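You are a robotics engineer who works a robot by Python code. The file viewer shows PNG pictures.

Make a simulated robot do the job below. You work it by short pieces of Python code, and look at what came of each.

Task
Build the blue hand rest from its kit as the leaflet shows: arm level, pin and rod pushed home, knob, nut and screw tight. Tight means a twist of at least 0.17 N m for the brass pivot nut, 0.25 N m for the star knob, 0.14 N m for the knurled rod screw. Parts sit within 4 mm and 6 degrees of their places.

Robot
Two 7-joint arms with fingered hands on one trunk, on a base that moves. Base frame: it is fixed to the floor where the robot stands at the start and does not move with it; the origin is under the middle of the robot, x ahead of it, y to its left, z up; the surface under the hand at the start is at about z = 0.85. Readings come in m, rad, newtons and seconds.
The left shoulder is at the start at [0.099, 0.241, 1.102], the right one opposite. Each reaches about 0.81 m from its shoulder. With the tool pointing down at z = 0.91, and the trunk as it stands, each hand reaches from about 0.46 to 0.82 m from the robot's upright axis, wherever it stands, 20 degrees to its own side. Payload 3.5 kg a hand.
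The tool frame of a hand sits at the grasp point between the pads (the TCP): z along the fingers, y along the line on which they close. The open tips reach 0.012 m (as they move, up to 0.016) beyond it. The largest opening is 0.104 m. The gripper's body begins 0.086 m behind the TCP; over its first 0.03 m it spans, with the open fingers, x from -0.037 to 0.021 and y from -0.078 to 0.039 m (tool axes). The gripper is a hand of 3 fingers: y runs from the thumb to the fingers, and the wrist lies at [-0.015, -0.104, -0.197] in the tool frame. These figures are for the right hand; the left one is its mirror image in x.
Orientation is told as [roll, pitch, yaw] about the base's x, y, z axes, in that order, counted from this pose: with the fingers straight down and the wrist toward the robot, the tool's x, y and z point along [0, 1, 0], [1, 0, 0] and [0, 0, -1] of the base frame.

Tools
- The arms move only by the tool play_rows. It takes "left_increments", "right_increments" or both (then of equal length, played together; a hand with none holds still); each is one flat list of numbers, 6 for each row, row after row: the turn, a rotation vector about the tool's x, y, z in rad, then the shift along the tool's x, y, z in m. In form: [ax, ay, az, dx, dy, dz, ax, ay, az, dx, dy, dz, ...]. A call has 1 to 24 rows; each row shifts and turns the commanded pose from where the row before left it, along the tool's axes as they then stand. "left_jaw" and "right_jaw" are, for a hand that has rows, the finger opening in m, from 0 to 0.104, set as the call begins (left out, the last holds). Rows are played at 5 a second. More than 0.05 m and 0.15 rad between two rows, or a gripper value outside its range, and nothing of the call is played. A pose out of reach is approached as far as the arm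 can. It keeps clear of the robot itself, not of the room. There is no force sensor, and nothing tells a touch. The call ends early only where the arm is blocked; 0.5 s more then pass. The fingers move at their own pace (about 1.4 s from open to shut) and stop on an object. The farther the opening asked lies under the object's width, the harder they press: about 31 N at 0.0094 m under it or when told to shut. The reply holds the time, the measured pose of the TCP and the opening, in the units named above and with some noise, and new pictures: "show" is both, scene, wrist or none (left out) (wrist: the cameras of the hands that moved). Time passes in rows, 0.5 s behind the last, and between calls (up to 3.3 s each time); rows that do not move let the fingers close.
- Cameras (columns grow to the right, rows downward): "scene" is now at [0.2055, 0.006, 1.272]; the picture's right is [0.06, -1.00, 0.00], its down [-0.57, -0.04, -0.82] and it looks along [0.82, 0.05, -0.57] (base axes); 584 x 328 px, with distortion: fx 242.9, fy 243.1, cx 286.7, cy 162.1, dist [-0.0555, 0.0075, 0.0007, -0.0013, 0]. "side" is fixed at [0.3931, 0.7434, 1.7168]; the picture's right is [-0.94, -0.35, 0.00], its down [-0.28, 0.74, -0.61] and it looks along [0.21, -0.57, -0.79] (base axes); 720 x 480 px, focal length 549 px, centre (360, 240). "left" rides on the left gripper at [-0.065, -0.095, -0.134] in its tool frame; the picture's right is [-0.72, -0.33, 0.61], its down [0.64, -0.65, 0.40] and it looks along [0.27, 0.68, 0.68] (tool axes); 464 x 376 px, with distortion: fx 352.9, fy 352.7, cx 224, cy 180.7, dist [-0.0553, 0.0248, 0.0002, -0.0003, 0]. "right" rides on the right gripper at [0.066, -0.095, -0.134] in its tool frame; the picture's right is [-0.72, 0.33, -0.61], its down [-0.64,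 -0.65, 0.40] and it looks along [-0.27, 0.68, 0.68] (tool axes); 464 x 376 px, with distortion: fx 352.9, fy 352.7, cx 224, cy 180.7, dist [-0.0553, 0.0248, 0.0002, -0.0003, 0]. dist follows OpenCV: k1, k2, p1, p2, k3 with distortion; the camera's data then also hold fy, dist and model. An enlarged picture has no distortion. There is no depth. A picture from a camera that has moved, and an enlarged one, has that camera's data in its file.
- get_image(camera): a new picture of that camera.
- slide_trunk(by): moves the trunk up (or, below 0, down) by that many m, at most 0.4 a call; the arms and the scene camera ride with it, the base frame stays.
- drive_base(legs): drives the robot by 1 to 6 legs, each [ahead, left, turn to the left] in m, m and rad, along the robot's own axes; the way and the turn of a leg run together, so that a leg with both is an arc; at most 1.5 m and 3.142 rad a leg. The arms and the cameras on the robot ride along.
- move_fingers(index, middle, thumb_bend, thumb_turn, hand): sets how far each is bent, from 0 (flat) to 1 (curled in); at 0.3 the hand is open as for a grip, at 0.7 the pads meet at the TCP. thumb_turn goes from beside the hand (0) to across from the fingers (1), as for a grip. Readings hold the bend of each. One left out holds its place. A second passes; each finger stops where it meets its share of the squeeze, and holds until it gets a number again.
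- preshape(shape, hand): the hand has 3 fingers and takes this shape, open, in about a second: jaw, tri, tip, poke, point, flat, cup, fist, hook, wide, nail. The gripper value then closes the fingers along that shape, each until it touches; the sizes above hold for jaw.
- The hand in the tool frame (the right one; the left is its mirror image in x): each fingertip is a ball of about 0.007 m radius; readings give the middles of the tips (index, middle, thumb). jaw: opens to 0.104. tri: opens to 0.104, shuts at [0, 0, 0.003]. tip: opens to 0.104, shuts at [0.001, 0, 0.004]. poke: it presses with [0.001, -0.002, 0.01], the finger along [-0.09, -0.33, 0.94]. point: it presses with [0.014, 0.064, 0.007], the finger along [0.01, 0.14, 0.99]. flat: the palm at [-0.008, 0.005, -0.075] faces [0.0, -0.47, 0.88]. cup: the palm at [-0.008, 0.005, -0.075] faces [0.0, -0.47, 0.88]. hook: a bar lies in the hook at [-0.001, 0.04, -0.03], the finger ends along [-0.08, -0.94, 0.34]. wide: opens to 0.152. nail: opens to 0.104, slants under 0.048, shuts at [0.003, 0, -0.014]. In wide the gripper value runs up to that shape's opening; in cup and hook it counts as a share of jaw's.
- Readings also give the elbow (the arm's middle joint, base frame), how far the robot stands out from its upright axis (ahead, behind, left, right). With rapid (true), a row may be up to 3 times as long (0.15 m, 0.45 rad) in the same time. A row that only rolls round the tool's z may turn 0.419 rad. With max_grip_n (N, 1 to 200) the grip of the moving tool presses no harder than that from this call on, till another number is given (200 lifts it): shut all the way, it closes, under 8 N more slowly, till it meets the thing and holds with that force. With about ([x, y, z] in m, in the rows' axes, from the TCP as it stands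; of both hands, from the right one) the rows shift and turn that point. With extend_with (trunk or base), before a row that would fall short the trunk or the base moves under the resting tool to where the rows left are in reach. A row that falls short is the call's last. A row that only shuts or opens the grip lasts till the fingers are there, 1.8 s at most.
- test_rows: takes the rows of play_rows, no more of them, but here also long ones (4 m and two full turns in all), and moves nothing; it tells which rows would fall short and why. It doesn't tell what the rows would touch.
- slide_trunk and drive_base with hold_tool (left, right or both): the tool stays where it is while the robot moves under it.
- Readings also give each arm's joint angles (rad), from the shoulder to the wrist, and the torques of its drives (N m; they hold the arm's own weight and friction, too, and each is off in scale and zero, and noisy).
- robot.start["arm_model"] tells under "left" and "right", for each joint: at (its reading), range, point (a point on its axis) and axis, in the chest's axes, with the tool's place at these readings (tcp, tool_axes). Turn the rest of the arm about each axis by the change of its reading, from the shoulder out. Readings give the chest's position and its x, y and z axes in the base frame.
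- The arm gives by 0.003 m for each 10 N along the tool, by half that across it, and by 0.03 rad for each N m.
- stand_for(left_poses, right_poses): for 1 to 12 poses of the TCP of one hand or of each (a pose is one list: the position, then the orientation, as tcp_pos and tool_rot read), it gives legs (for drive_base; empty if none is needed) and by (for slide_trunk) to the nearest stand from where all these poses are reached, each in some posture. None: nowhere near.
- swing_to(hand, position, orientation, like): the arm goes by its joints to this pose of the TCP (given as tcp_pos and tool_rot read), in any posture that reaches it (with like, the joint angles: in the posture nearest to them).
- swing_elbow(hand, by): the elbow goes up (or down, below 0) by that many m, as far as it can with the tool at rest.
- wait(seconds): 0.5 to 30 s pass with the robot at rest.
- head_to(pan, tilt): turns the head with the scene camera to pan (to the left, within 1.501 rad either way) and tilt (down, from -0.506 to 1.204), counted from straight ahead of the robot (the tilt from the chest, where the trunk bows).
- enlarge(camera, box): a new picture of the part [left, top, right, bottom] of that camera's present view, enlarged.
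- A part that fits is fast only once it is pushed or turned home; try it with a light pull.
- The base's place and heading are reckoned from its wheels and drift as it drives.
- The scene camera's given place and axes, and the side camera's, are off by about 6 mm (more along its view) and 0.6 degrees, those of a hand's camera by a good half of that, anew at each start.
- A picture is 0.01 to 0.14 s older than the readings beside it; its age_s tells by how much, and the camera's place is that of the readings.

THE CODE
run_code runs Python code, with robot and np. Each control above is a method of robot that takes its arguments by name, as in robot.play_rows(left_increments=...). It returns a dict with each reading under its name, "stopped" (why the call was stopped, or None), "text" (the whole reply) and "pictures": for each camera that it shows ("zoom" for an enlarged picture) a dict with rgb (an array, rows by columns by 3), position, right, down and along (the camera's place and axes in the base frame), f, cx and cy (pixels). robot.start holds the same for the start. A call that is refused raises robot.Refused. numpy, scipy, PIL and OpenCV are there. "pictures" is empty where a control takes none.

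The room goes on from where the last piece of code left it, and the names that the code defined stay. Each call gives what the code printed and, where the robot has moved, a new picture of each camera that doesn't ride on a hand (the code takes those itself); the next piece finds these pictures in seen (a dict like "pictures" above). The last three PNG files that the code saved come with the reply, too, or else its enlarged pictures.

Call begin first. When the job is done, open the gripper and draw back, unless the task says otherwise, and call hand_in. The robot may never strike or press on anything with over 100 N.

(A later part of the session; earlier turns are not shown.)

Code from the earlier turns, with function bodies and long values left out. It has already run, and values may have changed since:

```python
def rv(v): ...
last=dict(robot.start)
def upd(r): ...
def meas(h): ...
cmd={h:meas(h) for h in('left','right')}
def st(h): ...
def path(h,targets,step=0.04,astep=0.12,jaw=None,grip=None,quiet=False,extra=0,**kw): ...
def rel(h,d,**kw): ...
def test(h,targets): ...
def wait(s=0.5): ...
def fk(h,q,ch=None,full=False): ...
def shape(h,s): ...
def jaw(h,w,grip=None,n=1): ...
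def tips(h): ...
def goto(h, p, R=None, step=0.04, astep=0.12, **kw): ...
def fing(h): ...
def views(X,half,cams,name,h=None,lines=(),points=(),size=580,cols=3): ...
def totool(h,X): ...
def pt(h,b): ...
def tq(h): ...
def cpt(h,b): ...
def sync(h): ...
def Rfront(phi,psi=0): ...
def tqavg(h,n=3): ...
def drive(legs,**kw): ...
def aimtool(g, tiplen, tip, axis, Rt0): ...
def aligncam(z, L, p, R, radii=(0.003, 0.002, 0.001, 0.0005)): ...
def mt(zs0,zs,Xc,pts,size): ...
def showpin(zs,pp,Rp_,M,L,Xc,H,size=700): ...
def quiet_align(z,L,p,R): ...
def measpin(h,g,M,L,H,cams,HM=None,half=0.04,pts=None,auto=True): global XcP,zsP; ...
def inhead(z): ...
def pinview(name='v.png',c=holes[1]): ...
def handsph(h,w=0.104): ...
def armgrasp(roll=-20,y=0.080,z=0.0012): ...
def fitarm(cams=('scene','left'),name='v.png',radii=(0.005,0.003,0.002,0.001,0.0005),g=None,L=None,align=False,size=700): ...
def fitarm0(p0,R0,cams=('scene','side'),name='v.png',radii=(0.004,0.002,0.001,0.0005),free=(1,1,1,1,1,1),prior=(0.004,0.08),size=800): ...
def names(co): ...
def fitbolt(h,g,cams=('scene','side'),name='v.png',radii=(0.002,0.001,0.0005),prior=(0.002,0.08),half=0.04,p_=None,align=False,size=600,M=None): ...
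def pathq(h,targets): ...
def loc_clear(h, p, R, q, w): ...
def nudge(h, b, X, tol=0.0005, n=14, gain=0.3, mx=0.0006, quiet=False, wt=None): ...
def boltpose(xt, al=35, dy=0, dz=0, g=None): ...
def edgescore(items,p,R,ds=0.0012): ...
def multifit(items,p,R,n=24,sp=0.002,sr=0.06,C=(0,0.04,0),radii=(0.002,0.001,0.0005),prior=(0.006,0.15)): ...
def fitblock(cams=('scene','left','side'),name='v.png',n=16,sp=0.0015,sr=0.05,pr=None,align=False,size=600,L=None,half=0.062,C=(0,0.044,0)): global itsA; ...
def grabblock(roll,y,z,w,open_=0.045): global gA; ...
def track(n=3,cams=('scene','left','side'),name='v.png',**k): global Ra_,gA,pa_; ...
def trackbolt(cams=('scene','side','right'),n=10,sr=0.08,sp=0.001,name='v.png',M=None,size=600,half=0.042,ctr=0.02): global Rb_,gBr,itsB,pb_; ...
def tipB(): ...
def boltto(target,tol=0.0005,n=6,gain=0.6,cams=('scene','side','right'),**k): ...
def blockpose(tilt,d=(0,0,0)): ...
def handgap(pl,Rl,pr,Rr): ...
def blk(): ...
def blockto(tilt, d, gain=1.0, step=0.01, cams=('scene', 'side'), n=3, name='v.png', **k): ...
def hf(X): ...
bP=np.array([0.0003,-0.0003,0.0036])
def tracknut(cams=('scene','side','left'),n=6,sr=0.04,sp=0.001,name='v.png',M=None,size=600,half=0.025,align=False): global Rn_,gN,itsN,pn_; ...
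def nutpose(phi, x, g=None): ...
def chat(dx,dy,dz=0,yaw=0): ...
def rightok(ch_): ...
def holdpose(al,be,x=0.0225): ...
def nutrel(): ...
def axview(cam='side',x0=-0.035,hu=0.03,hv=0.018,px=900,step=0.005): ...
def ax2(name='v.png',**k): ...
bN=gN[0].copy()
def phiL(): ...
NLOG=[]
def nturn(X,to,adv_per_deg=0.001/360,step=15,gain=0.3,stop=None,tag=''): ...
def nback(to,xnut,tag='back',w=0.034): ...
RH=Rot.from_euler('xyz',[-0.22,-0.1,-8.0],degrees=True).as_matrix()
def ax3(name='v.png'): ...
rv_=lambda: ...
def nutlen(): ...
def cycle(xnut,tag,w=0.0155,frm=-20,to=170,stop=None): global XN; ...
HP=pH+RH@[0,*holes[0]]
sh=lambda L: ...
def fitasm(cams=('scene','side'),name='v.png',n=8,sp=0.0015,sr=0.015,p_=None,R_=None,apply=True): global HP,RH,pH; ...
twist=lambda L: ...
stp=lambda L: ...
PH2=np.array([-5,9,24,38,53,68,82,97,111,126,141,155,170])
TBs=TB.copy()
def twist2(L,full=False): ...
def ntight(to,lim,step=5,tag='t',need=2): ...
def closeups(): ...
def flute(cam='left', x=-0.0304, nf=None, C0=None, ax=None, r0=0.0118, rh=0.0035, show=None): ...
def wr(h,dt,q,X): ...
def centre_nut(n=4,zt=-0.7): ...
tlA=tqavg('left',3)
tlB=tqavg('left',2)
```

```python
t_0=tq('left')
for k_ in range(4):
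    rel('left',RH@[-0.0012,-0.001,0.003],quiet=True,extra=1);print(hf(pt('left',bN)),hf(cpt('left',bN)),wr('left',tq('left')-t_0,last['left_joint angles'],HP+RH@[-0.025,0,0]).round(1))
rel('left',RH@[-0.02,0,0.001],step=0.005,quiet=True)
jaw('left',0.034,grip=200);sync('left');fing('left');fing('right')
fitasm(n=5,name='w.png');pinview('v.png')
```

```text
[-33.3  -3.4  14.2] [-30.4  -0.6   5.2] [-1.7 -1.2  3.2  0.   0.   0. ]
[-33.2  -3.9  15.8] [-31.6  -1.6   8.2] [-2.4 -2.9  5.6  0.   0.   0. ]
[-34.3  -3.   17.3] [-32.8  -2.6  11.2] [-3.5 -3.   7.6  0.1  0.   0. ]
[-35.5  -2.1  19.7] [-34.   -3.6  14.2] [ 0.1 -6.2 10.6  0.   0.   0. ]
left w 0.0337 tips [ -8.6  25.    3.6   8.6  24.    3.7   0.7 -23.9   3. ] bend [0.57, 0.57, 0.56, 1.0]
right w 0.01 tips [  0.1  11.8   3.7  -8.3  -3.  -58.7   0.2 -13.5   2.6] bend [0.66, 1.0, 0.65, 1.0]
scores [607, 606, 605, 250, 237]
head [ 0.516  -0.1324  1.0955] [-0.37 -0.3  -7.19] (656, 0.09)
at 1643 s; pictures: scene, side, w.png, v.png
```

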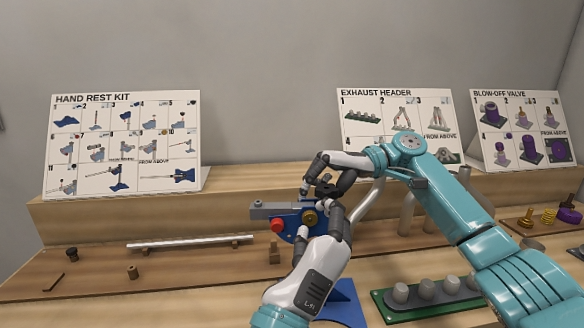

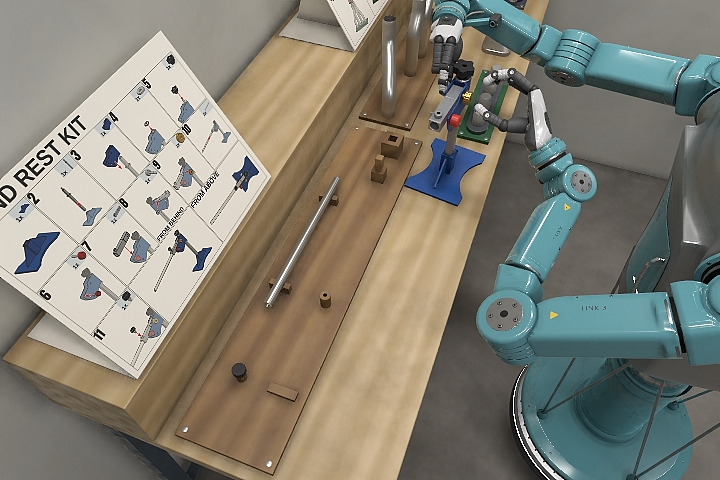

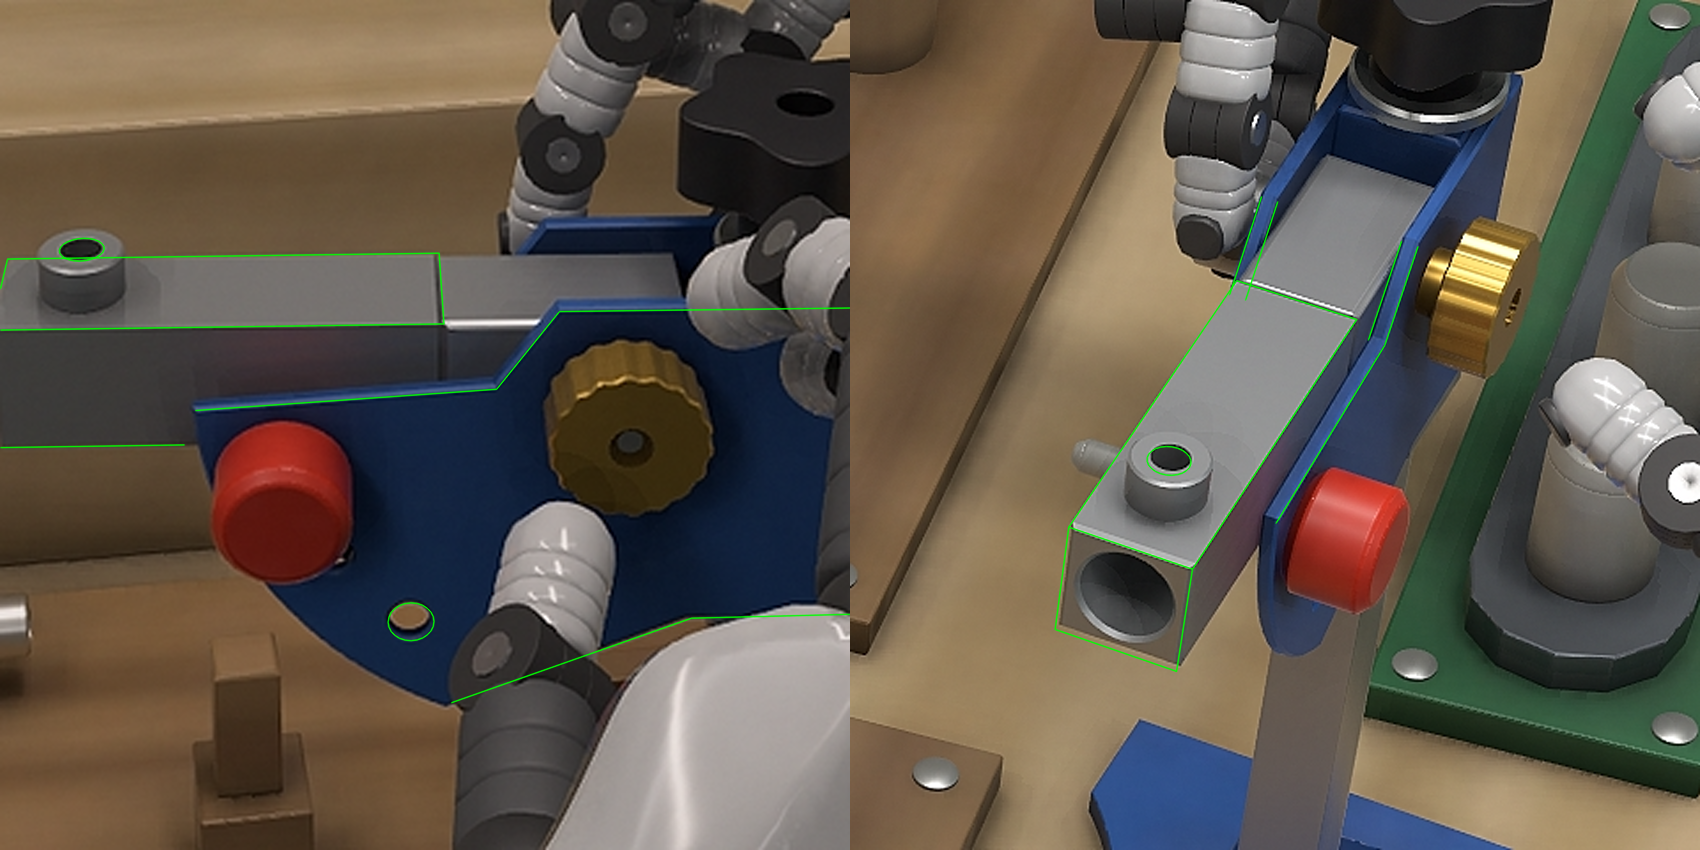

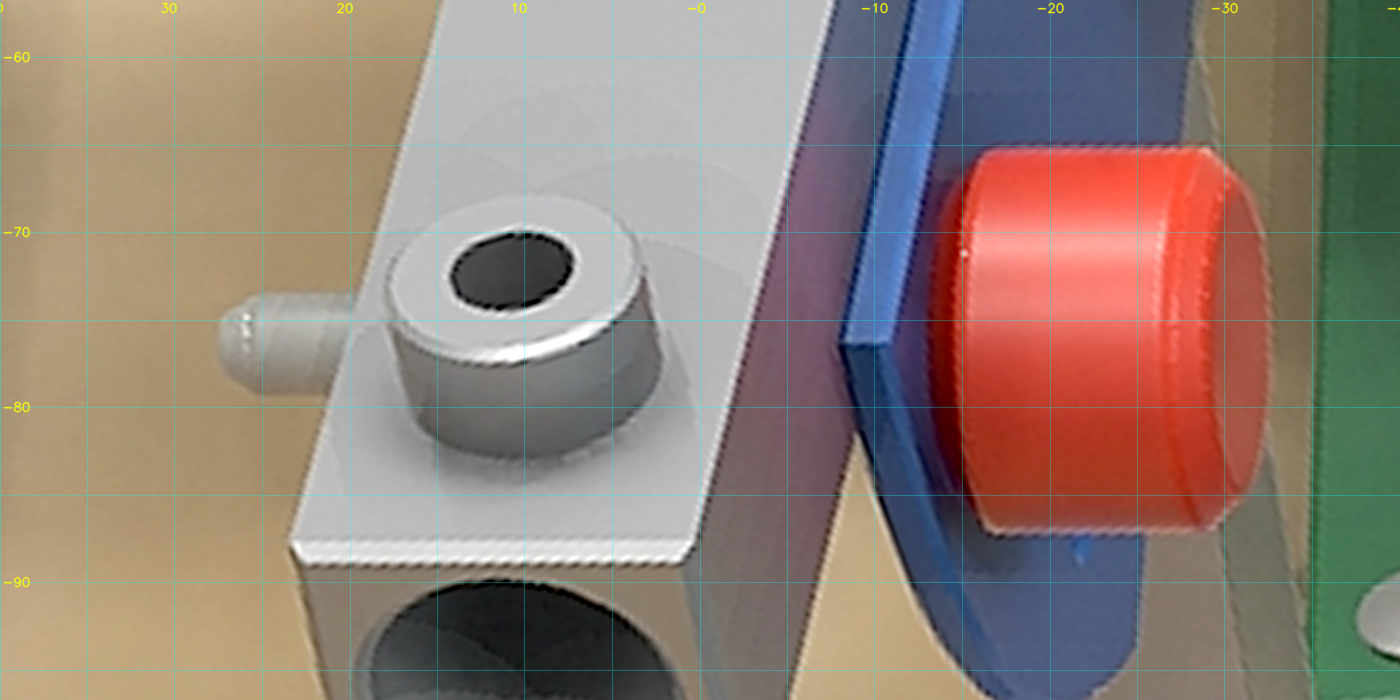

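```python
Rt=RH@Rfront(85)
path('left',[(HP+RH@[-0.052,0,0]-RH@Rfront(a_)@bN,RH@Rfront(a_)) for a_ in(40,60,85)],quiet=True)
goto('left',HP+RH@[-0.045,-0.0008,0]-Rt@bN,Rt,tol=0.001,n=2);goto('left',HP+RH@[-0.032,-0.0008,0]-Rt@bN,Rt,tol=0.001,n=2)
def centre_nut(n=6,zt=-0.7,gain=0.45):
    for i in range(n):
        r_=flute(nf=18);e=totool('left',HP+RH@[-0.0304,r_[3][0]/1000,r_[3][1]/1000])-np.array([0,1.0,zt])*1e-3
        print('off',(e*1000).round(1),r_[1])
        if np.linalg.norm(e)<0.0009: break
        rel('left',meas('left')[1]@e*gain,quiet=True,extra=3)
centre_nut()
tlA=tqavg('left',3);trA=tqavg('right',2)
jaw('left',0.0155,grip=200);fing('left');jaw('left',0.0105,grip=200);fing('left')
tlB=tqavg('left',2);print('grip only',wr('left',tlB-tlA,last['left_joint angles'],HP+RH@[-0.025,0,0]).round(2),flute(nf=18));fing('left');st('left')
ax2(x0=-0.025)
```

```text
left at [ 0.475  -0.0965  1.0802] off mm [-0.73  0.5   0.04] deg [-0.15 -0.01  0.16] cmd off [ 1.5  0.6 -0. ] n 1
left at [ 0.4885 -0.0988  1.0796] off mm [-0.13 -0.18 -0.63] deg [-0.15 -0.01  0.11] cmd off [ 1.7 -0.1 -0.7] n 1
off [ 1.9 -0.1  1.9] 5.8
off [ 0.5 -0.9  0.4] 6.0
off [ 0.5 -0.9  0.4] 6.0
off [1.9 1.2 0.4] 6.1
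off [-0.3  1.1 -1.8] 6.1
off [ 0.1 -0.1 -0.7] 5.9
left w 0.0186 tips [ -9.   15.3   4.7   9.   14.5   3.2  -1.9 -17.4   1.8] bend [0.64, 0.65, 0.61, 1.0]
left w 0.0156 tips [ -9.   15.3   4.7   9.   14.5   3.2  -1.9 -17.4   1.8] bend [0.64, 0.65, 0.62, 1.0]
grip only [-0.12  0.57  0.07  0.07  0.   -0.  ] (18, 7.1, 95, array([-3.1,  1.4]))
left w 0.0163 tips [ -9.   15.3   4.7   8.9  14.5   4.6  -1.9 -17.4   1.8] bend [0.64, 0.65, 0.62, 1.0]
left pos [ 0.4908 -0.1006  1.0812] rpy [ 90.4  -5.6 -97.1] err mm [-0.1 -1.8 -0.3] deg [-0.4 -0.1  0. ] w 0.0163 q [ 1.72  0.31 -1.56  2.14 -0.13 -1.05  0.08]
at 1658 s; pictures: scene, side, v.png
```

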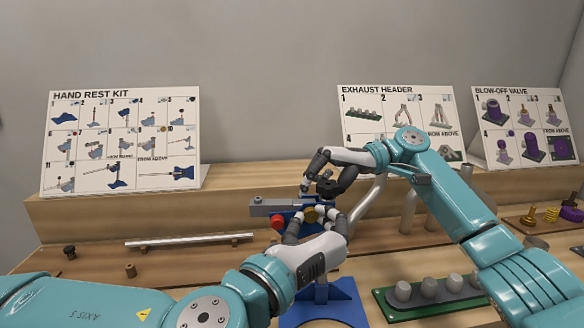

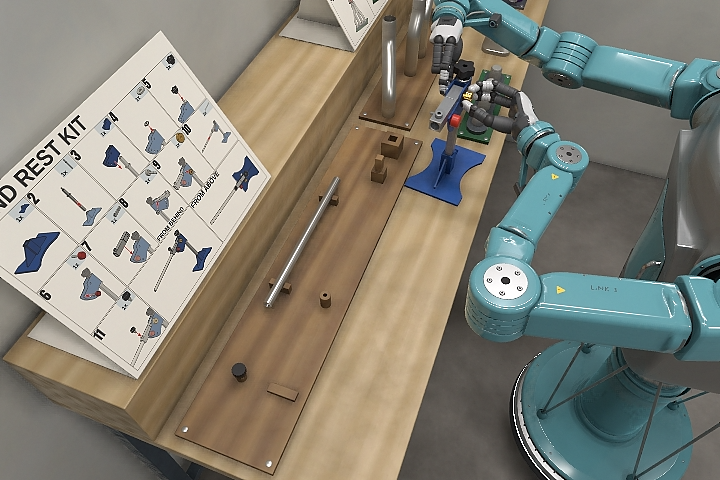

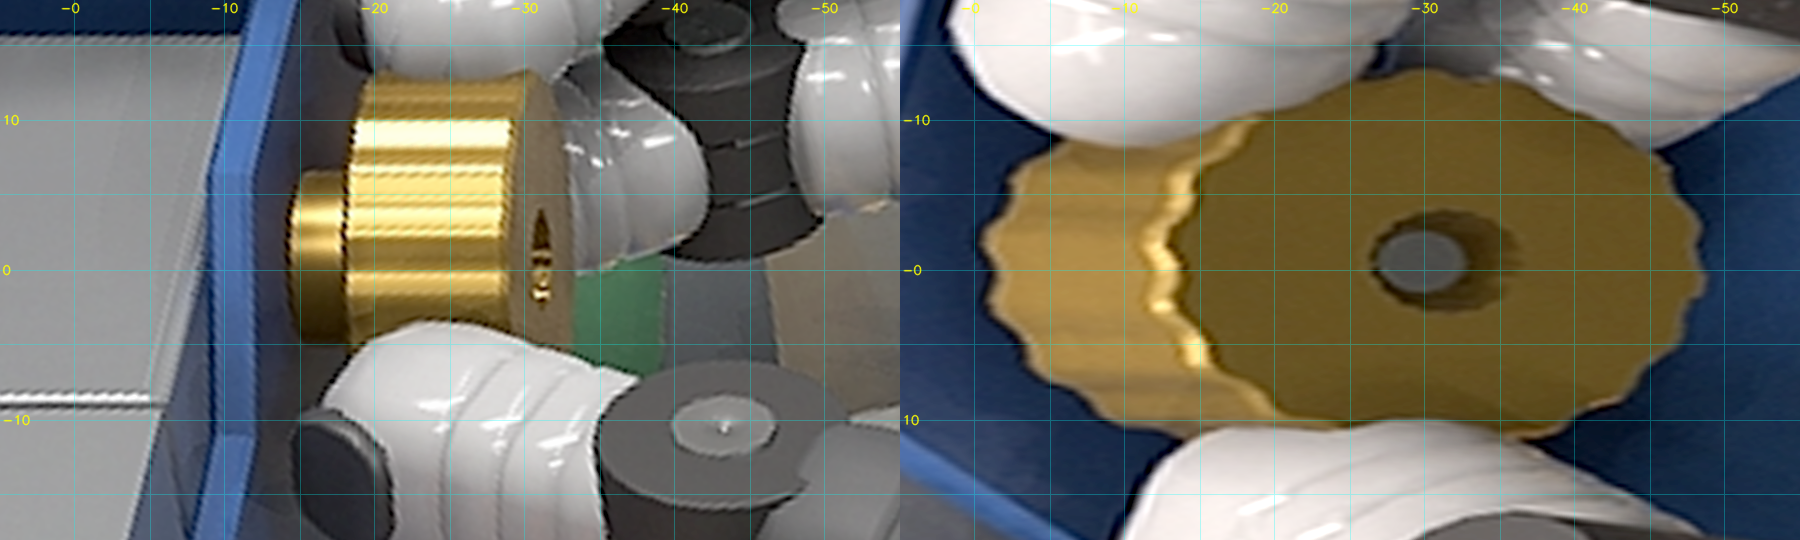

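```python
base_=lambda ph:np.array([np.interp(ph,PH2,TBs[:,j]) for j in range(7)])
ph0=phiL();XNc=HP+RH@[-0.025,0,0]
def step5(deg=5):
    p,R=cmd['left'];Xc=cpt('left',bN);Q=rv(RH[:,0]*np.radians(deg))
    path('left',[(Xc+Q@(p-Xc),Q@R)],astep=0.149,quiet=True,extra=1)
    w=wr('left',tq('left')-tlA-(base_(phiL())-base_(ph0)),last['left_joint angles'],XNc)
    f=np.array(last['left_fingertips'])*1000;wr_=wr('right',tq('right')-trA,last['right_joint angles'],HP+RH@[0.022,0,0])
    print(round(phiL()),'twist %.2f'%w[3],'F',w[:3].round(1),'t7 %.2f'%tq('left')[6],'right %.2f'%wr_[3],wr_[:3].round(1),'tips',f[:,:2].ravel().round(0),'nut',flute(nf=18)[1:3],'dev',((pt('left',bN)-cpt('left',bN))@RH*1000).round(1))
    return w,f
for k_ in range(8):
    w_,f_=step5()
    if abs(f_[2,0])>7 or np.linalg.norm(w_[:3])>8 or w_[3]>0.42: break
```

```text
90 twist 0.10 F [-1.1  0.7 -2.3] t7 -0.03 right -0.05 [-0.1 -0.5 -0.3] tips [ -9.  15.   9.  13.   2. -16.] nut (6.6, 110) dev [ 0.3 -1.   0.7]
95 twist 0.08 F [-0.5  0.6 -2.2] t7 -0.02 right -0.08 [-0.  -0.5 -0.3] tips [ -9.  17.   9.  13.  -1. -17.] nut (8.4, 23) dev [-0.  -0.8  0.9]
100 twist 0.16 F [ 0.1  0.4 -2.8] t7 -0.06 right -0.01 [ 0.1 -0.3 -0.5] tips [ -9.  17.  10.  13.  -1. -17.] nut (7.3, 84) dev [-0.2 -0.9  0.9]
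105 twist 0.11 F [-0.3  1.1 -2.3] t7 -0.05 right -0.10 [ 0.2 -0.8 -0.2] tips [ -9.  14.   9.  13.  -2. -17.] nut (7.7, 69) dev [-0.1 -1.1  0.7]
110 twist 0.10 F [-2.   1.3 -0. ] t7 -0.11 right -0.10 [-0.  -0.2 -0.4] tips [ -9.  14.  10.  12.  -2. -17.] nut (7.1, 64) dev [ 0.3 -0.9  0.1]
115 twist 0.20 F [-0.7  0.7  0.2] t7 -0.22 right -0.07 [-0.2  0.1 -0.7] tips [ -8.  14.  10.  12.  -2. -17.] nut (7.2, 96) dev [ 0.1 -1.2 -0. ]
120 twist 0.16 F [-3.1  3.5 -0.4] t7 -0.12 right -0.24 [ 0.3 -1.   0.2] tips [ -8.  17.   9.  12.   4. -17.] nut (7.4, 142) dev [-0.8 -2.2  1.4]
125 twist 0.15 F [-2.6  4.3 -1.7] t7 -0.05 right -0.10 [ 0.2 -1.1 -0.4] tips [ -8.  16.   9.  11.   2. -16.] nut (7.4, 120) dev [-1.3 -2.6  2.1]
at 1663 s; pictures: scene, side, 3339_zoom.png, 3342_zoom.png, 3345_zoom.png
```

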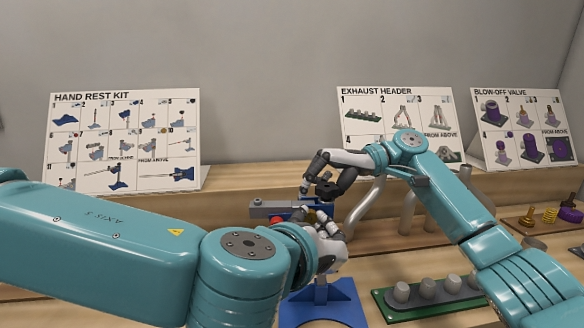

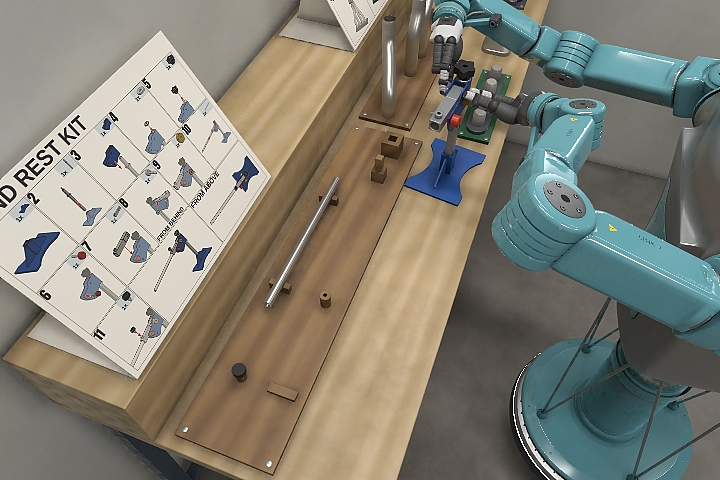

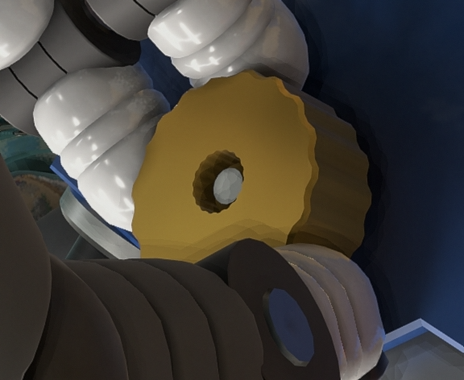

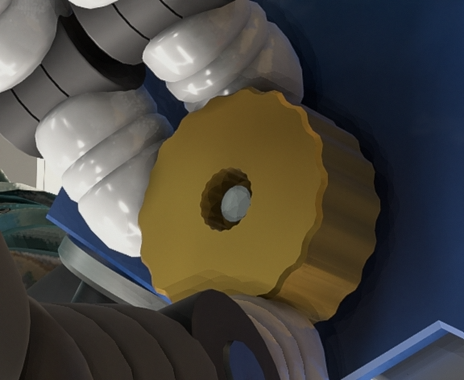

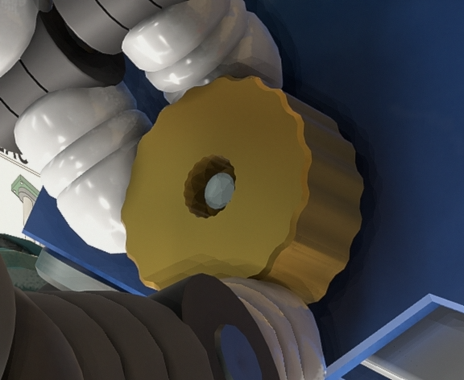

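```python
import inspect
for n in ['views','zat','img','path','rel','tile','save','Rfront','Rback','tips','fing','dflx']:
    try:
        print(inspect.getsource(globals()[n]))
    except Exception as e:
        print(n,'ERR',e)
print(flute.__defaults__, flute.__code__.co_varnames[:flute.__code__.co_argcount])
st('left');st('right')
print(last['text'])
```

```text
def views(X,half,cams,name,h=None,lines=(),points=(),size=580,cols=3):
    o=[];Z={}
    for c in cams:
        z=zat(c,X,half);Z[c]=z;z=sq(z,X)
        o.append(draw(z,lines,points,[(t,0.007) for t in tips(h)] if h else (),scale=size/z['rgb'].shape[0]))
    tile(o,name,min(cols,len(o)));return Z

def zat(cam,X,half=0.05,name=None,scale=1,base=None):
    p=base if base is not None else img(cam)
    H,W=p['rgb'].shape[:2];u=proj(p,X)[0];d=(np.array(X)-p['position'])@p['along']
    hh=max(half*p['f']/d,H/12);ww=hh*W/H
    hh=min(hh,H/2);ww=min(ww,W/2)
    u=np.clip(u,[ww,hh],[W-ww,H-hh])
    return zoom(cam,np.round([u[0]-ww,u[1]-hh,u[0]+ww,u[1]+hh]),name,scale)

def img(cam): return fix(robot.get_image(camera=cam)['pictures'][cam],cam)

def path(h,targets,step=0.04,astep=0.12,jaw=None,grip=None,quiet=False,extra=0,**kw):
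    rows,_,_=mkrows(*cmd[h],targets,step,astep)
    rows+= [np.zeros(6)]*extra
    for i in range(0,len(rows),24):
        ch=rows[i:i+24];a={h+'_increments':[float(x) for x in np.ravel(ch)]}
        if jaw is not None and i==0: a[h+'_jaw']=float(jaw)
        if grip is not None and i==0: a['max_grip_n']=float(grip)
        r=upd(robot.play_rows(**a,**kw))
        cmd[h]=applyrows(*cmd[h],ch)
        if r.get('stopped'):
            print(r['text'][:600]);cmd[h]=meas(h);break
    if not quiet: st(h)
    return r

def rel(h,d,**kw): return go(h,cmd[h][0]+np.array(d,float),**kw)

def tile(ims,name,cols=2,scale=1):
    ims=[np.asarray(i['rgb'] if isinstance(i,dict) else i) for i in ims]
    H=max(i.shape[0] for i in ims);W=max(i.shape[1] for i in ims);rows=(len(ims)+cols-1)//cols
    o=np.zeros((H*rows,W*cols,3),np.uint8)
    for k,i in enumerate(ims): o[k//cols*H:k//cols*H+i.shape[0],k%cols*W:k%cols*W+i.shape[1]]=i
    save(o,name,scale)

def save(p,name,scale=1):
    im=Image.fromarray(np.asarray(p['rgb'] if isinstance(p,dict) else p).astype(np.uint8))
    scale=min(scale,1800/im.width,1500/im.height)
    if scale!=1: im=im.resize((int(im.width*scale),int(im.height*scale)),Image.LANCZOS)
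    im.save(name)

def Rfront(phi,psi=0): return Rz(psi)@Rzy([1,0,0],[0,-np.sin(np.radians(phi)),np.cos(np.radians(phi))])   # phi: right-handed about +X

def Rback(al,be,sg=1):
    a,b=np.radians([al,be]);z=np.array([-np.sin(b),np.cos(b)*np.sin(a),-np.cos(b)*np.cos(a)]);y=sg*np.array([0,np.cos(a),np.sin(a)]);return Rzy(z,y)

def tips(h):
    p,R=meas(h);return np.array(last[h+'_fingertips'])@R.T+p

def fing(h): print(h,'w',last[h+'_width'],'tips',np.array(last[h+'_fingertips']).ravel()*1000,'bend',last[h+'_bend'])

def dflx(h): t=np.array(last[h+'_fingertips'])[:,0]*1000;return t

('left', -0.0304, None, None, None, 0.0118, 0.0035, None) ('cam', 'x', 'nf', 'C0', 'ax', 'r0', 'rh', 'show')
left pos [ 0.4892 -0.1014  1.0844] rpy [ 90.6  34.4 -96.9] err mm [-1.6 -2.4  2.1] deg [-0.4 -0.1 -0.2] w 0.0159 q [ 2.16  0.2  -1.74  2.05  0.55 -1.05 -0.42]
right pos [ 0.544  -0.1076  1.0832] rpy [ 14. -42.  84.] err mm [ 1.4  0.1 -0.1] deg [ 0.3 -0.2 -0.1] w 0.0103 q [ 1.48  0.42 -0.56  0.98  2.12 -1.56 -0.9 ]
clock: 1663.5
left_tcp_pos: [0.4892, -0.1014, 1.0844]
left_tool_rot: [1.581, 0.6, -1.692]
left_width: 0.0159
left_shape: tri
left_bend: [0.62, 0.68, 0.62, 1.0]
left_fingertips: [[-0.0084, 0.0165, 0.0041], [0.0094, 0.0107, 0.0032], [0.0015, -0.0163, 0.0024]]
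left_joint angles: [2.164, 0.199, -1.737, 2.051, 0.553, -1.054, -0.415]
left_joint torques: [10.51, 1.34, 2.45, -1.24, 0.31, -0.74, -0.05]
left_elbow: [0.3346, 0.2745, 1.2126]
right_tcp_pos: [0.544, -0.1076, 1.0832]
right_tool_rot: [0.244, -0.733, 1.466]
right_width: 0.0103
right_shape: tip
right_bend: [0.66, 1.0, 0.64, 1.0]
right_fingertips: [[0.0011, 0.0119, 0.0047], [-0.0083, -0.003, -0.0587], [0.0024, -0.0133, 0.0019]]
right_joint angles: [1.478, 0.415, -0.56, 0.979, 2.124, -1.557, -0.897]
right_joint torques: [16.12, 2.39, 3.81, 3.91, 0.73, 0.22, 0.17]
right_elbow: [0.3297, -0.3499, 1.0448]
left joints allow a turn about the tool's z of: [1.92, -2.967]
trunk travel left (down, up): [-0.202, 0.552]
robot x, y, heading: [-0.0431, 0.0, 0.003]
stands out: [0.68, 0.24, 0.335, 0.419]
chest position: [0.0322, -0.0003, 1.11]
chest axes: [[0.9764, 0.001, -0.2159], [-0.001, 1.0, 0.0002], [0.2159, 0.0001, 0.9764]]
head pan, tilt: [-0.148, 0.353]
at 1663 s; pictures: none, as the robot has not moved
```

```python
Z=views(HP+RH@[-0.02,0,0],0.05,['scene','side','left'],'a.png',h='left')
print(flute(nf=18))
```

```text
(18, 7.4, 120, array([-3.4,  0.6]))
at 1663 s; pictures: a.png
```

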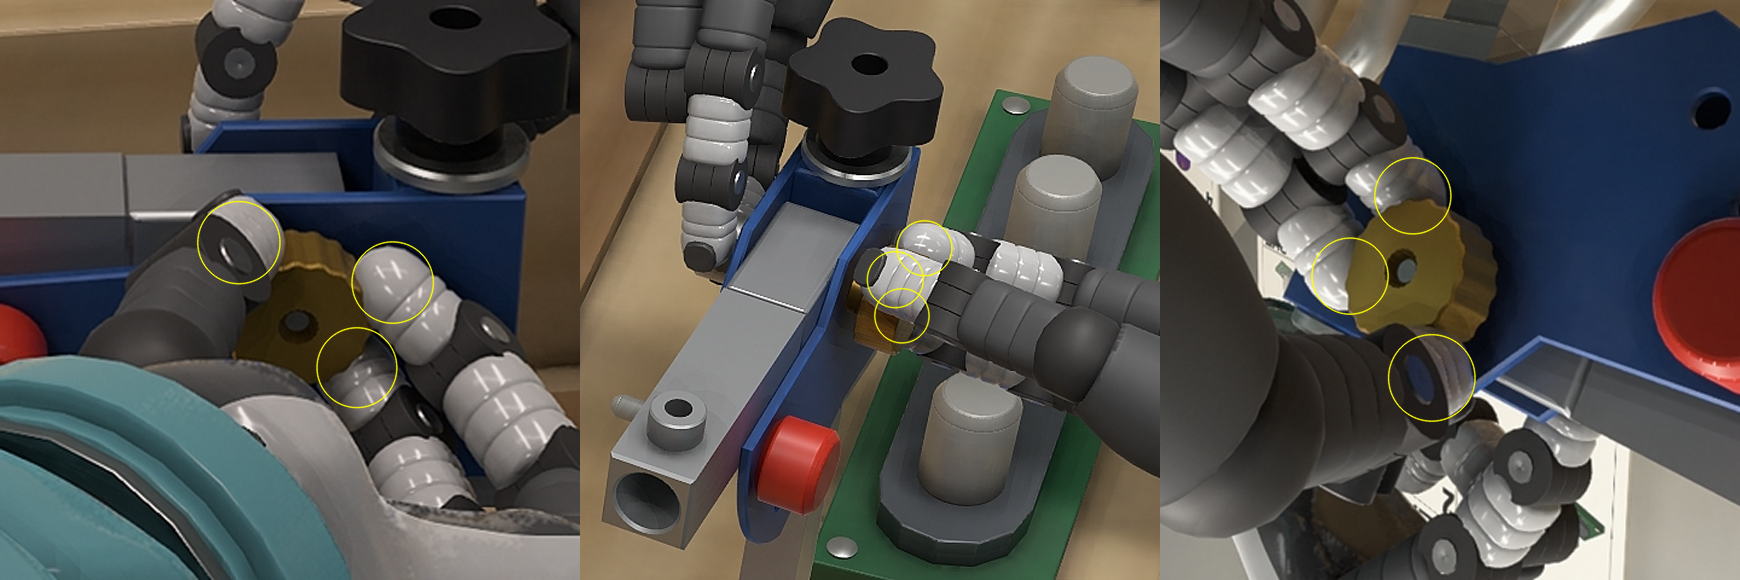

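```python
print('bN',bN,'bP',bP)
tl_loaded=tqavg('left',2);tr_loaded=tqavg('right',1)
jaw('left',0.034,grip=200);sync('left')
tl_free=tqavg('left',2);tr_free=tqavg('right',1)
print('left load-unload',(tl_loaded-tl_free).round(2),wr('left',tl_loaded-tl_free,last['left_joint angles'],HP+RH@[-0.025,0,0]).round(2))
print('right',(tr_loaded-tr_free).round(2));fing('right');fing('left')
print(flute(nf=18))
rel('left',-RH[:,0]*0.025,step=0.01)
fing('left')
for b in [0.55,0.6,0.65]:
    r=upd(robot.move_fingers(hand='left',index=0.5,middle=b,thumb_bend=b,thumb_turn=1.0));fing('left')
for tt in [0.95,0.9]:
    r=upd(robot.move_fingers(hand='left',thumb_bend=0.6,middle=0.6,thumb_turn=tt));fing('left')
r=upd(robot.move_fingers(hand='left',index=0.5,middle=0.53,thumb_bend=0.53,thumb_turn=1.0));fing('left')
```

```text
bN [ 0.      0.0012 -0.0005] bP [ 0.0003 -0.0003  0.0036]
left load-unload [-1.26  1.34 -2.17 -0.05  0.9  -0.76  0.03] [-0.14  4.04 -3.07  0.18  0.    0.  ]
right [ 0.11  0.92  0.29 -0.31 -0.09 -0.08  0.01]
right w 0.0103 tips [  1.1  11.9   4.7  -8.3  -3.  -58.7   1.8 -14.8   3.2] bend [0.66, 1.0, 0.64, 1.0]
left w 0.0366 tips [ -7.5  23.5   3.7   9.3  24.3   3.1  -0.3 -25.1   3.5] bend [0.57, 0.57, 0.56, 1.0]
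(18, 6.7, 121, array([-2.6,  0.4]))
left pos [ 0.465  -0.0958  1.0816] rpy [ 90.3  34.7 -96.9] err mm [-0.7 -0.2 -0.9] deg [-0.  -0.1 -0.1] w 0.0366 q [ 2.17  0.2  -1.72  2.14  0.56 -1.14 -0.38]
left w 0.0366 tips [ -7.5  23.5   3.7   9.3  24.3   3.1  -0.3 -25.1   3.5] bend [0.57, 0.57, 0.56, 1.0]
left w 0.0454 tips [ -6.1  32.2   2.9  11.2  25.2   2.9   0.6 -28.3   2.8] bend [0.51, 0.55, 0.55, 1.0]
left w 0.0388 tips [ -6.1  32.2   2.9  10.9  21.3   2.8  -0.3 -21.9   3.7] bend [0.51, 0.6, 0.59, 1.0]
left w 0.0324 tips [ -6.1  32.2   2.9  11.1  13.1   3.1  -0.1 -14.7   3.2] bend [0.51, 0.65, 0.64, 1.0]
left w 0.0388 tips [ -6.1  32.2   2.9  11.   19.9   3.4  -6.3 -21.8   3. ] bend [0.51, 0.6, 0.59, 0.98]
left w 0.0407 tips [ -6.1  32.2   2.9  11.   19.9   3.4 -13.  -23.5   3.7] bend [0.51, 0.6, 0.59, 0.94]
left w 0.0478 tips [ -6.1  32.2   2.9  11.2  28.6   3.2  -0.2 -29.5   3. ] bend [0.51, 0.53, 0.55, 1.0]
at 1674 s; pictures: scene, side, 3363_zoom.png
```

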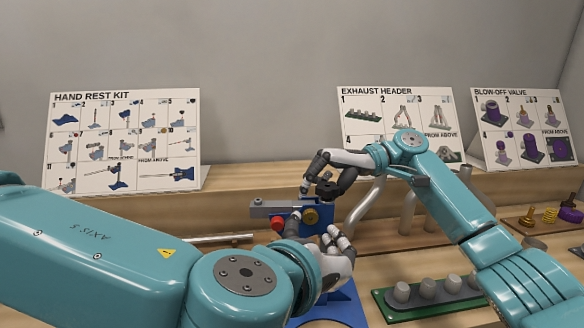

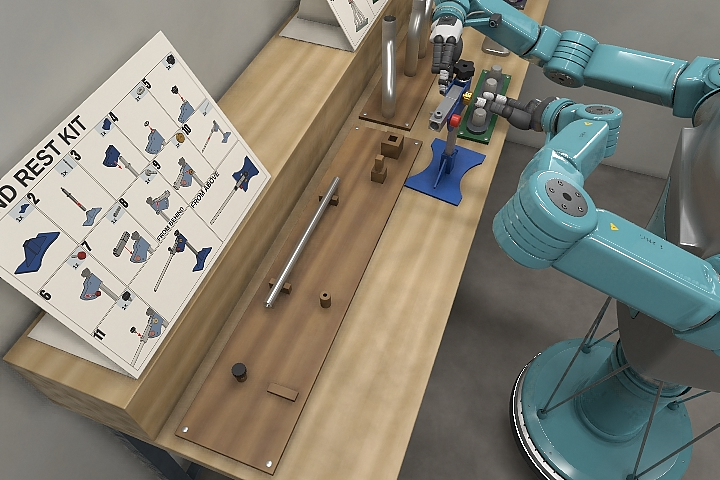

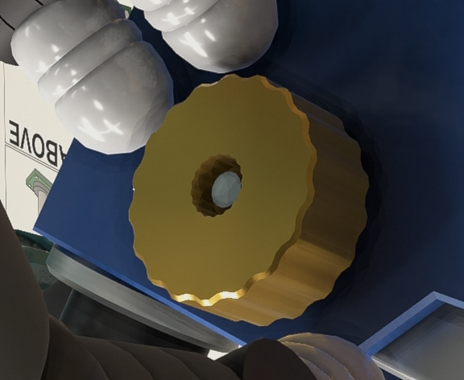

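```python
def nutc(n=2):
    r_=[flute(nf=18) for i in range(n)];c=np.mean([x[3] for x in r_],0)
    return HP+RH@[-0.0304,c[0]/1000,c[1]/1000],[x[1] for x in r_]
def centre2(b,n=7,gain=0.5,tol=0.0008):
    for i in range(n):
        X,a=nutc(1);e=totool('left',X)-np.array(b)
        print('off',(e*1000).round(1),a,end='; ')
        if np.linalg.norm(e)<tol: break
        rel('left',meas('left')[1]@e*gain,quiet=True,extra=3)
    print()
def swingphi(to,b,X):
    ph=phiL();tg=[]
    for a_ in np.linspace(ph,to,int(abs(ph-to)/8)+2):
        Rt=RH@Rfront(a_);tg.append((X-Rt@b,Rt))
    t=test('left',[tg[0],tg[len(tg)//2],tg[-1]]);assert t.startswith('every'),t
    for i in range(0,len(tg),7):
        path('left',tg[i:i+7],astep=0.149,quiet=True)
        e=X-pt('left',b);cmd['left']=(cmd['left'][0]-0.0*e,cmd['left'][1])
    print('phi',phiL(),((pt('left',b)-X)@RH*1000).round(1))
b2=np.array([0.0055,0.0,-0.0015])
Xn=HP+RH@[-0.0304,-0.0026,0.0004]
swingphi(25,b2,Xn-RH[:,0]*0.022)
rel('left',RH[:,0]*0.012,step=0.006,quiet=True)
centre2(b2+[0,0,0.010],n=3)
rel('left',RH[:,0]*0.008,step=0.004,quiet=True)
centre2(b2)
fing('left');fing('right')
Z=views(HP+RH@[-0.02,0,0],0.05,['scene','side','left'],'a.png',h='left')
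```

```text
phi 24.679950923235925 [-1.   0.1  0.2]
off [3.2 0.4 0.3] [6.0]; off [ 2.9 -0.7 -0.1] [6.7]; off [0.6 2.  0.1] [6.2]; 
off [ 0.6 -0.3  1.7] [6.8]; off [-1.1  1.9  0.2] [7.0]; off [0.4 0.  0.8] [6.6]; off [-0.  -0.1  0.8] [6.8]; 
left w 0.0477 tips [ -6.5  32.6   2.5  11.2  28.6   3.2  -0.2 -29.5   3. ] bend [0.51, 0.53, 0.53, 1.0]
right w 0.0103 tips [  1.1  11.9   4.7  -8.3  -3.  -58.7   1.3 -14.5   2.6] bend [0.66, 1.0, 0.64, 1.0]
at 1686 s; pictures: scene, side, a.png
```

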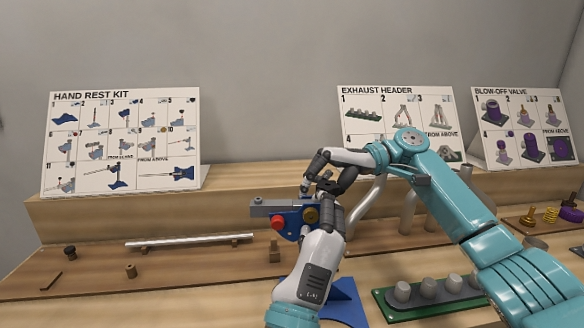

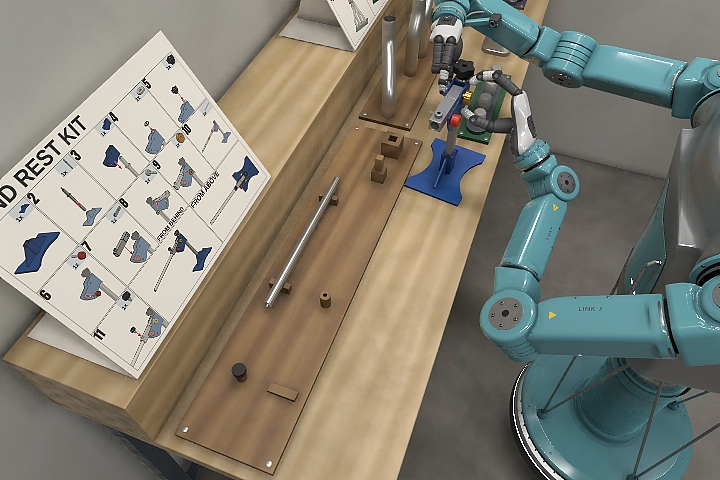

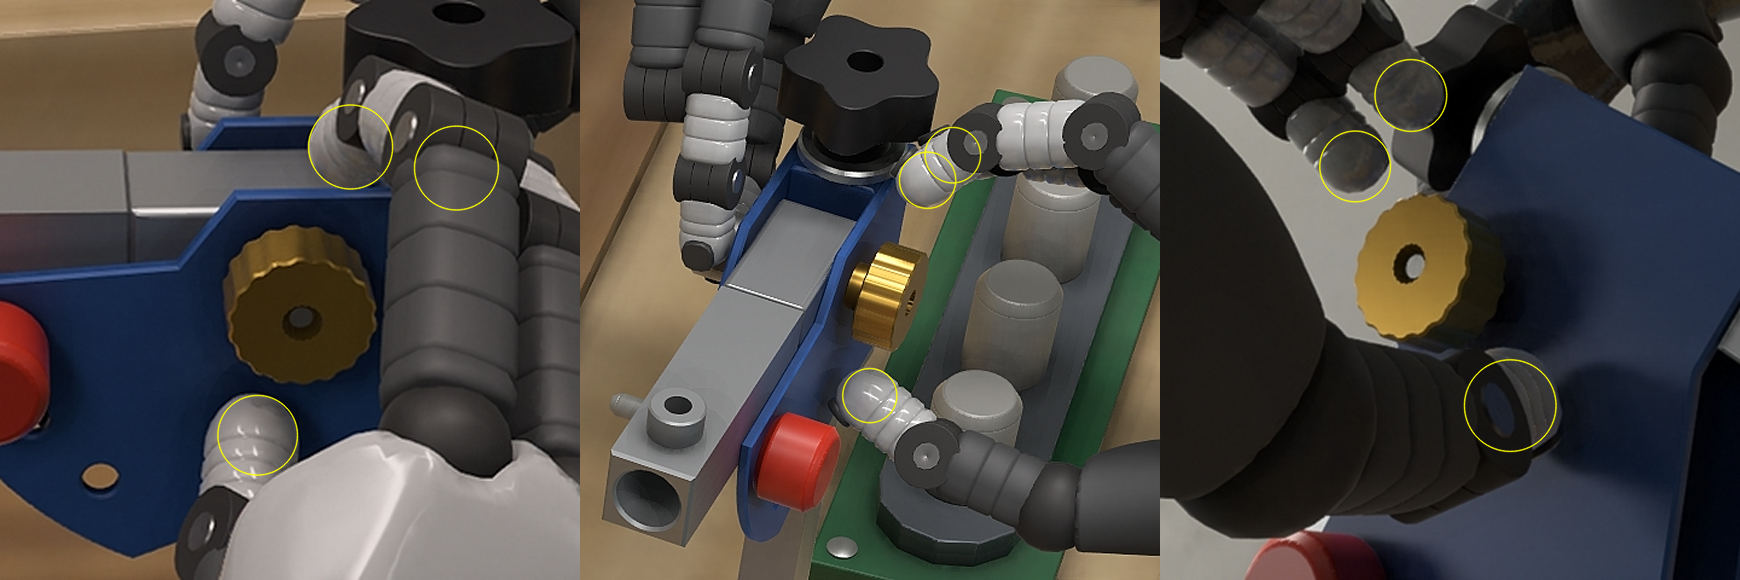

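```python
upd(robot.move_fingers(hand='left',index=0.55,middle=0.57,thumb_bend=0.57));fing('left')
Xn,a_=nutc();print('nut',a_,totool('left',Xn)*1000)
def stepb(deg,b,c=np.zeros(3)):
    p,R=cmd['left'];Xc=cpt('left',b);Q=rv(RH[:,0]*np.radians(deg))
    return path('left',[(Xc+Q@(p-Xc)+c,Q@R)],astep=0.149,quiet=True,extra=2)
def rep():
    t_=tq('left');w=wr('left',t_-tlA-(base_(phiL())-base_(ph0)),last['left_joint angles'],Xn)
    f=np.array(last['left_fingertips'])*1000;wr_=wr('right',tq('right')-trA,last['right_joint angles'],HP+RH@[0.022,0,0])
    fl=flute(nf=18)
    print(round(phiL()),'twist %.2f'%w[3],'F',w[:3].round(1),'t7 %.2f'%t_[6],'right %.2f'%wr_[3],wr_[:3].round(1),'mid',f[1].round(1),'th',f[2].round(1),'nut',fl[1:3],(totool('left',HP+RH@[-0.0304,fl[3][0]/1000,fl[3][1]/1000])*1000).round(1))
    return w,f
stepb(3,b2)
tlA=tqavg('left',3);trA=tqavg('right',2);ph0=phiL();print(tlA.round(2))
rep()
upd(robot.move_fingers(hand='left',middle=0.68,thumb_bend=0.68));fing('left');rep()
wait(0.5);rep()
for i in range(3):
    stepb(4,b2);rep()
Z=views(HP+RH@[-0.02,0,0],0.04,['scene','side','left'],'a.png',h='left')
```

```text
left w 0.0372 tips [ -5.7  26.2   4.   11.7  25.    2.4   0.4 -25.2   3.3] bend [0.55, 0.56, 0.56, 1.0]
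nut [6.8, 6.8] [ 5.721  -0.0225 -0.8291]
[11.18 -3.87  4.27  3.2  -0.63  0.07 -0.01]
28 twist 0.00 F [-0.6  0.1 -0.1] t7 -0.01 right -0.01 [-0.  -0.1  0.2] mid [11.7 25.   2.4] th [  0.4 -25.2   3.3] nut (7.6, 105) [ 4.3 -2.6 -0.7]
left w 0.0267 tips [ -6.2  25.7   4.9  11.6  15.5   7.    0.9 -15.8   4.4] bend [0.55, 0.61, 0.69, 1.0]
28 twist -0.03 F [ 2.3 -0.8  6.2] t7 -0.04 right -0.06 [-2.5  1.9  0.1] mid [11.6 15.5  7. ] th [  0.9 -15.8   4.4] nut (7.8, 67) [ 6.7  2.6 -1.5]
28 twist -0.05 F [ 2.  -0.6  5.8] t7 -0.03 right -0.00 [-2.5  1.3  0. ] mid [11.6 15.5  7. ] th [  0.9 -15.8   4.4] nut (7.4, 67) [ 7.   2.5 -1.5]
32 twist 0.03 F [ 2.3 -0.7  7.3] t7 -0.12 right -0.08 [-2.3  1.9  0.2] mid [11.6 15.5  7. ] th [ -0.3 -15.6   5. ] nut (7.3, 76) [ 6.5  2.1 -1.4]
36 twist 0.04 F [ 2.6 -1.6  6. ] t7 -0.11 right -0.02 [-2.3  1.8 -0.2] mid [11.6 15.5  7. ] th [ -0.8 -14.8   4. ] nut (6.9, 66) [ 5.2  1.  -1.2]
40 twist 0.04 F [ 2.7 -2.1  5.9] t7 -0.12 right -0.03 [-2.1  2.1 -0.1] mid [12.  14.8  6.6] th [ -2.3 -15.4   5.1] nut (6.7, 74) [ 4.5  2.6 -0.6]
at 1694 s; pictures: scene, side, a.png
```

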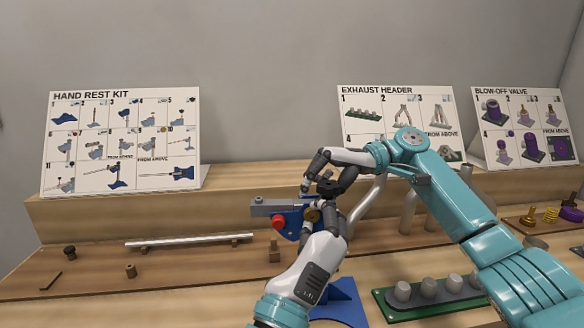

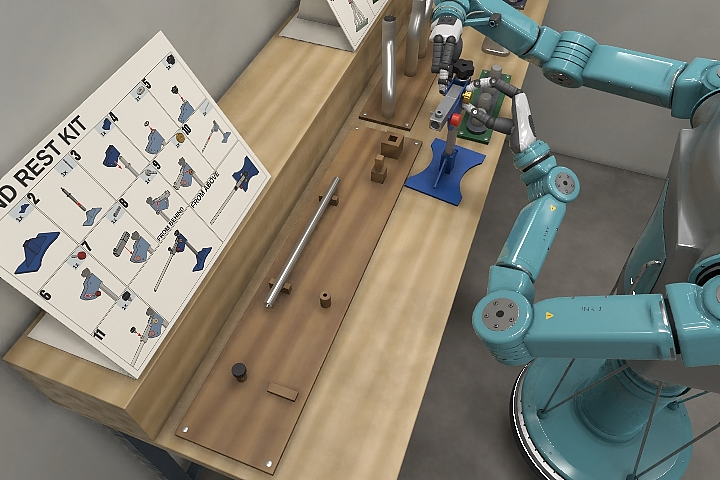

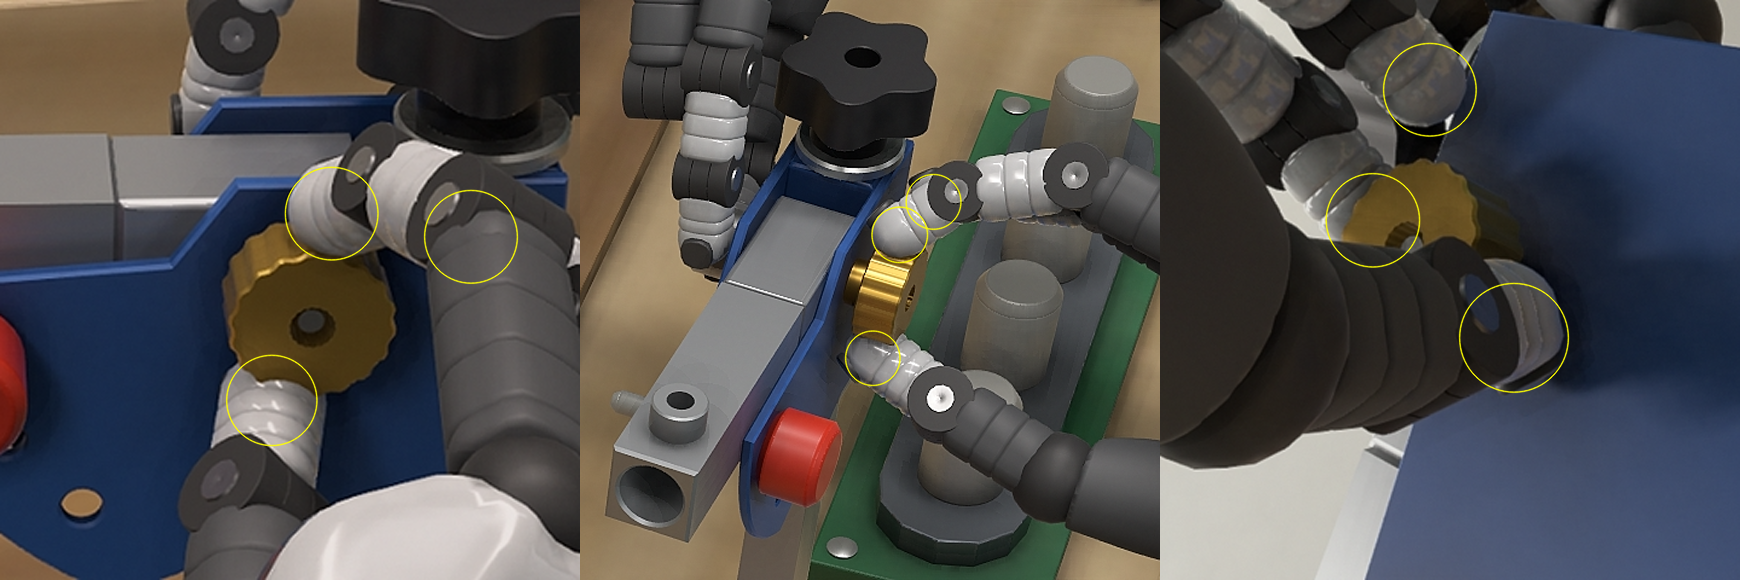

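```python
stepb(-8,b2)
upd(robot.move_fingers(hand='left',index=0.55,middle=0.55,thumb_bend=0.55));sync('left')
rel('left',-RH[:,0]*0.025,step=0.01,quiet=True)
shape('left','tip');jaw('left',0.036,grip=200);fing('left');sync('left')
b3=np.array([-0.0008,0.0,-0.0015])
swingphi(78,b3,Xn-RH[:,0]*0.022)
rel('left',RH[:,0]*0.012,step=0.006,quiet=True)
centre2(b3+[0,0,0.010],n=4)
rel('left',RH[:,0]*0.008,step=0.004,quiet=True)
centre2(b3)
fing('left');fing('right')
Z=views(HP+RH@[-0.02,0,0],0.05,['scene','side','left'],'a.png',h='left')
```

```text
left w 0.034 tips [ -0.3  25.3   4.4   9.6  -4.2 -47.6   0.2 -25.6   3.4] bend [0.56, 0.93, 0.57, 1.0]
phi 77.91778657315244 [-1.9  0.8 -1.1]
off [-2.5  1.  -0.5] [5.5]; off [-1.3 -1.1  0.8] [5.6]; off [ 0.2  0.9 -0.5] [5.9]; off [ 0.   0.8 -0.5] [5.9]; 
off [ 0.5 -1.2  2.3] [5.5]; off [-1.9  0.5  0.9] [5.3]; off [ 0.6 -0.   1.6] [5.5]; off [0.6 1.2 0. ] [5.5]; off [-1.1 -1.   0.1] [5.6]; off [-0.3 -0.2 -0.1] [5.0]; 
left w 0.0342 tips [ -0.3  25.3   4.4   9.6  -4.2 -47.6   0.2 -25.6   3.4] bend [0.56, 0.93, 0.57, 1.0]
right w 0.011 tips [  1.1  10.5   4.   -8.3  -3.  -58.7   0.8 -15.4   4. ] bend [0.66, 1.0, 0.64, 1.0]
at 1712 s; pictures: scene, side, a.png
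```

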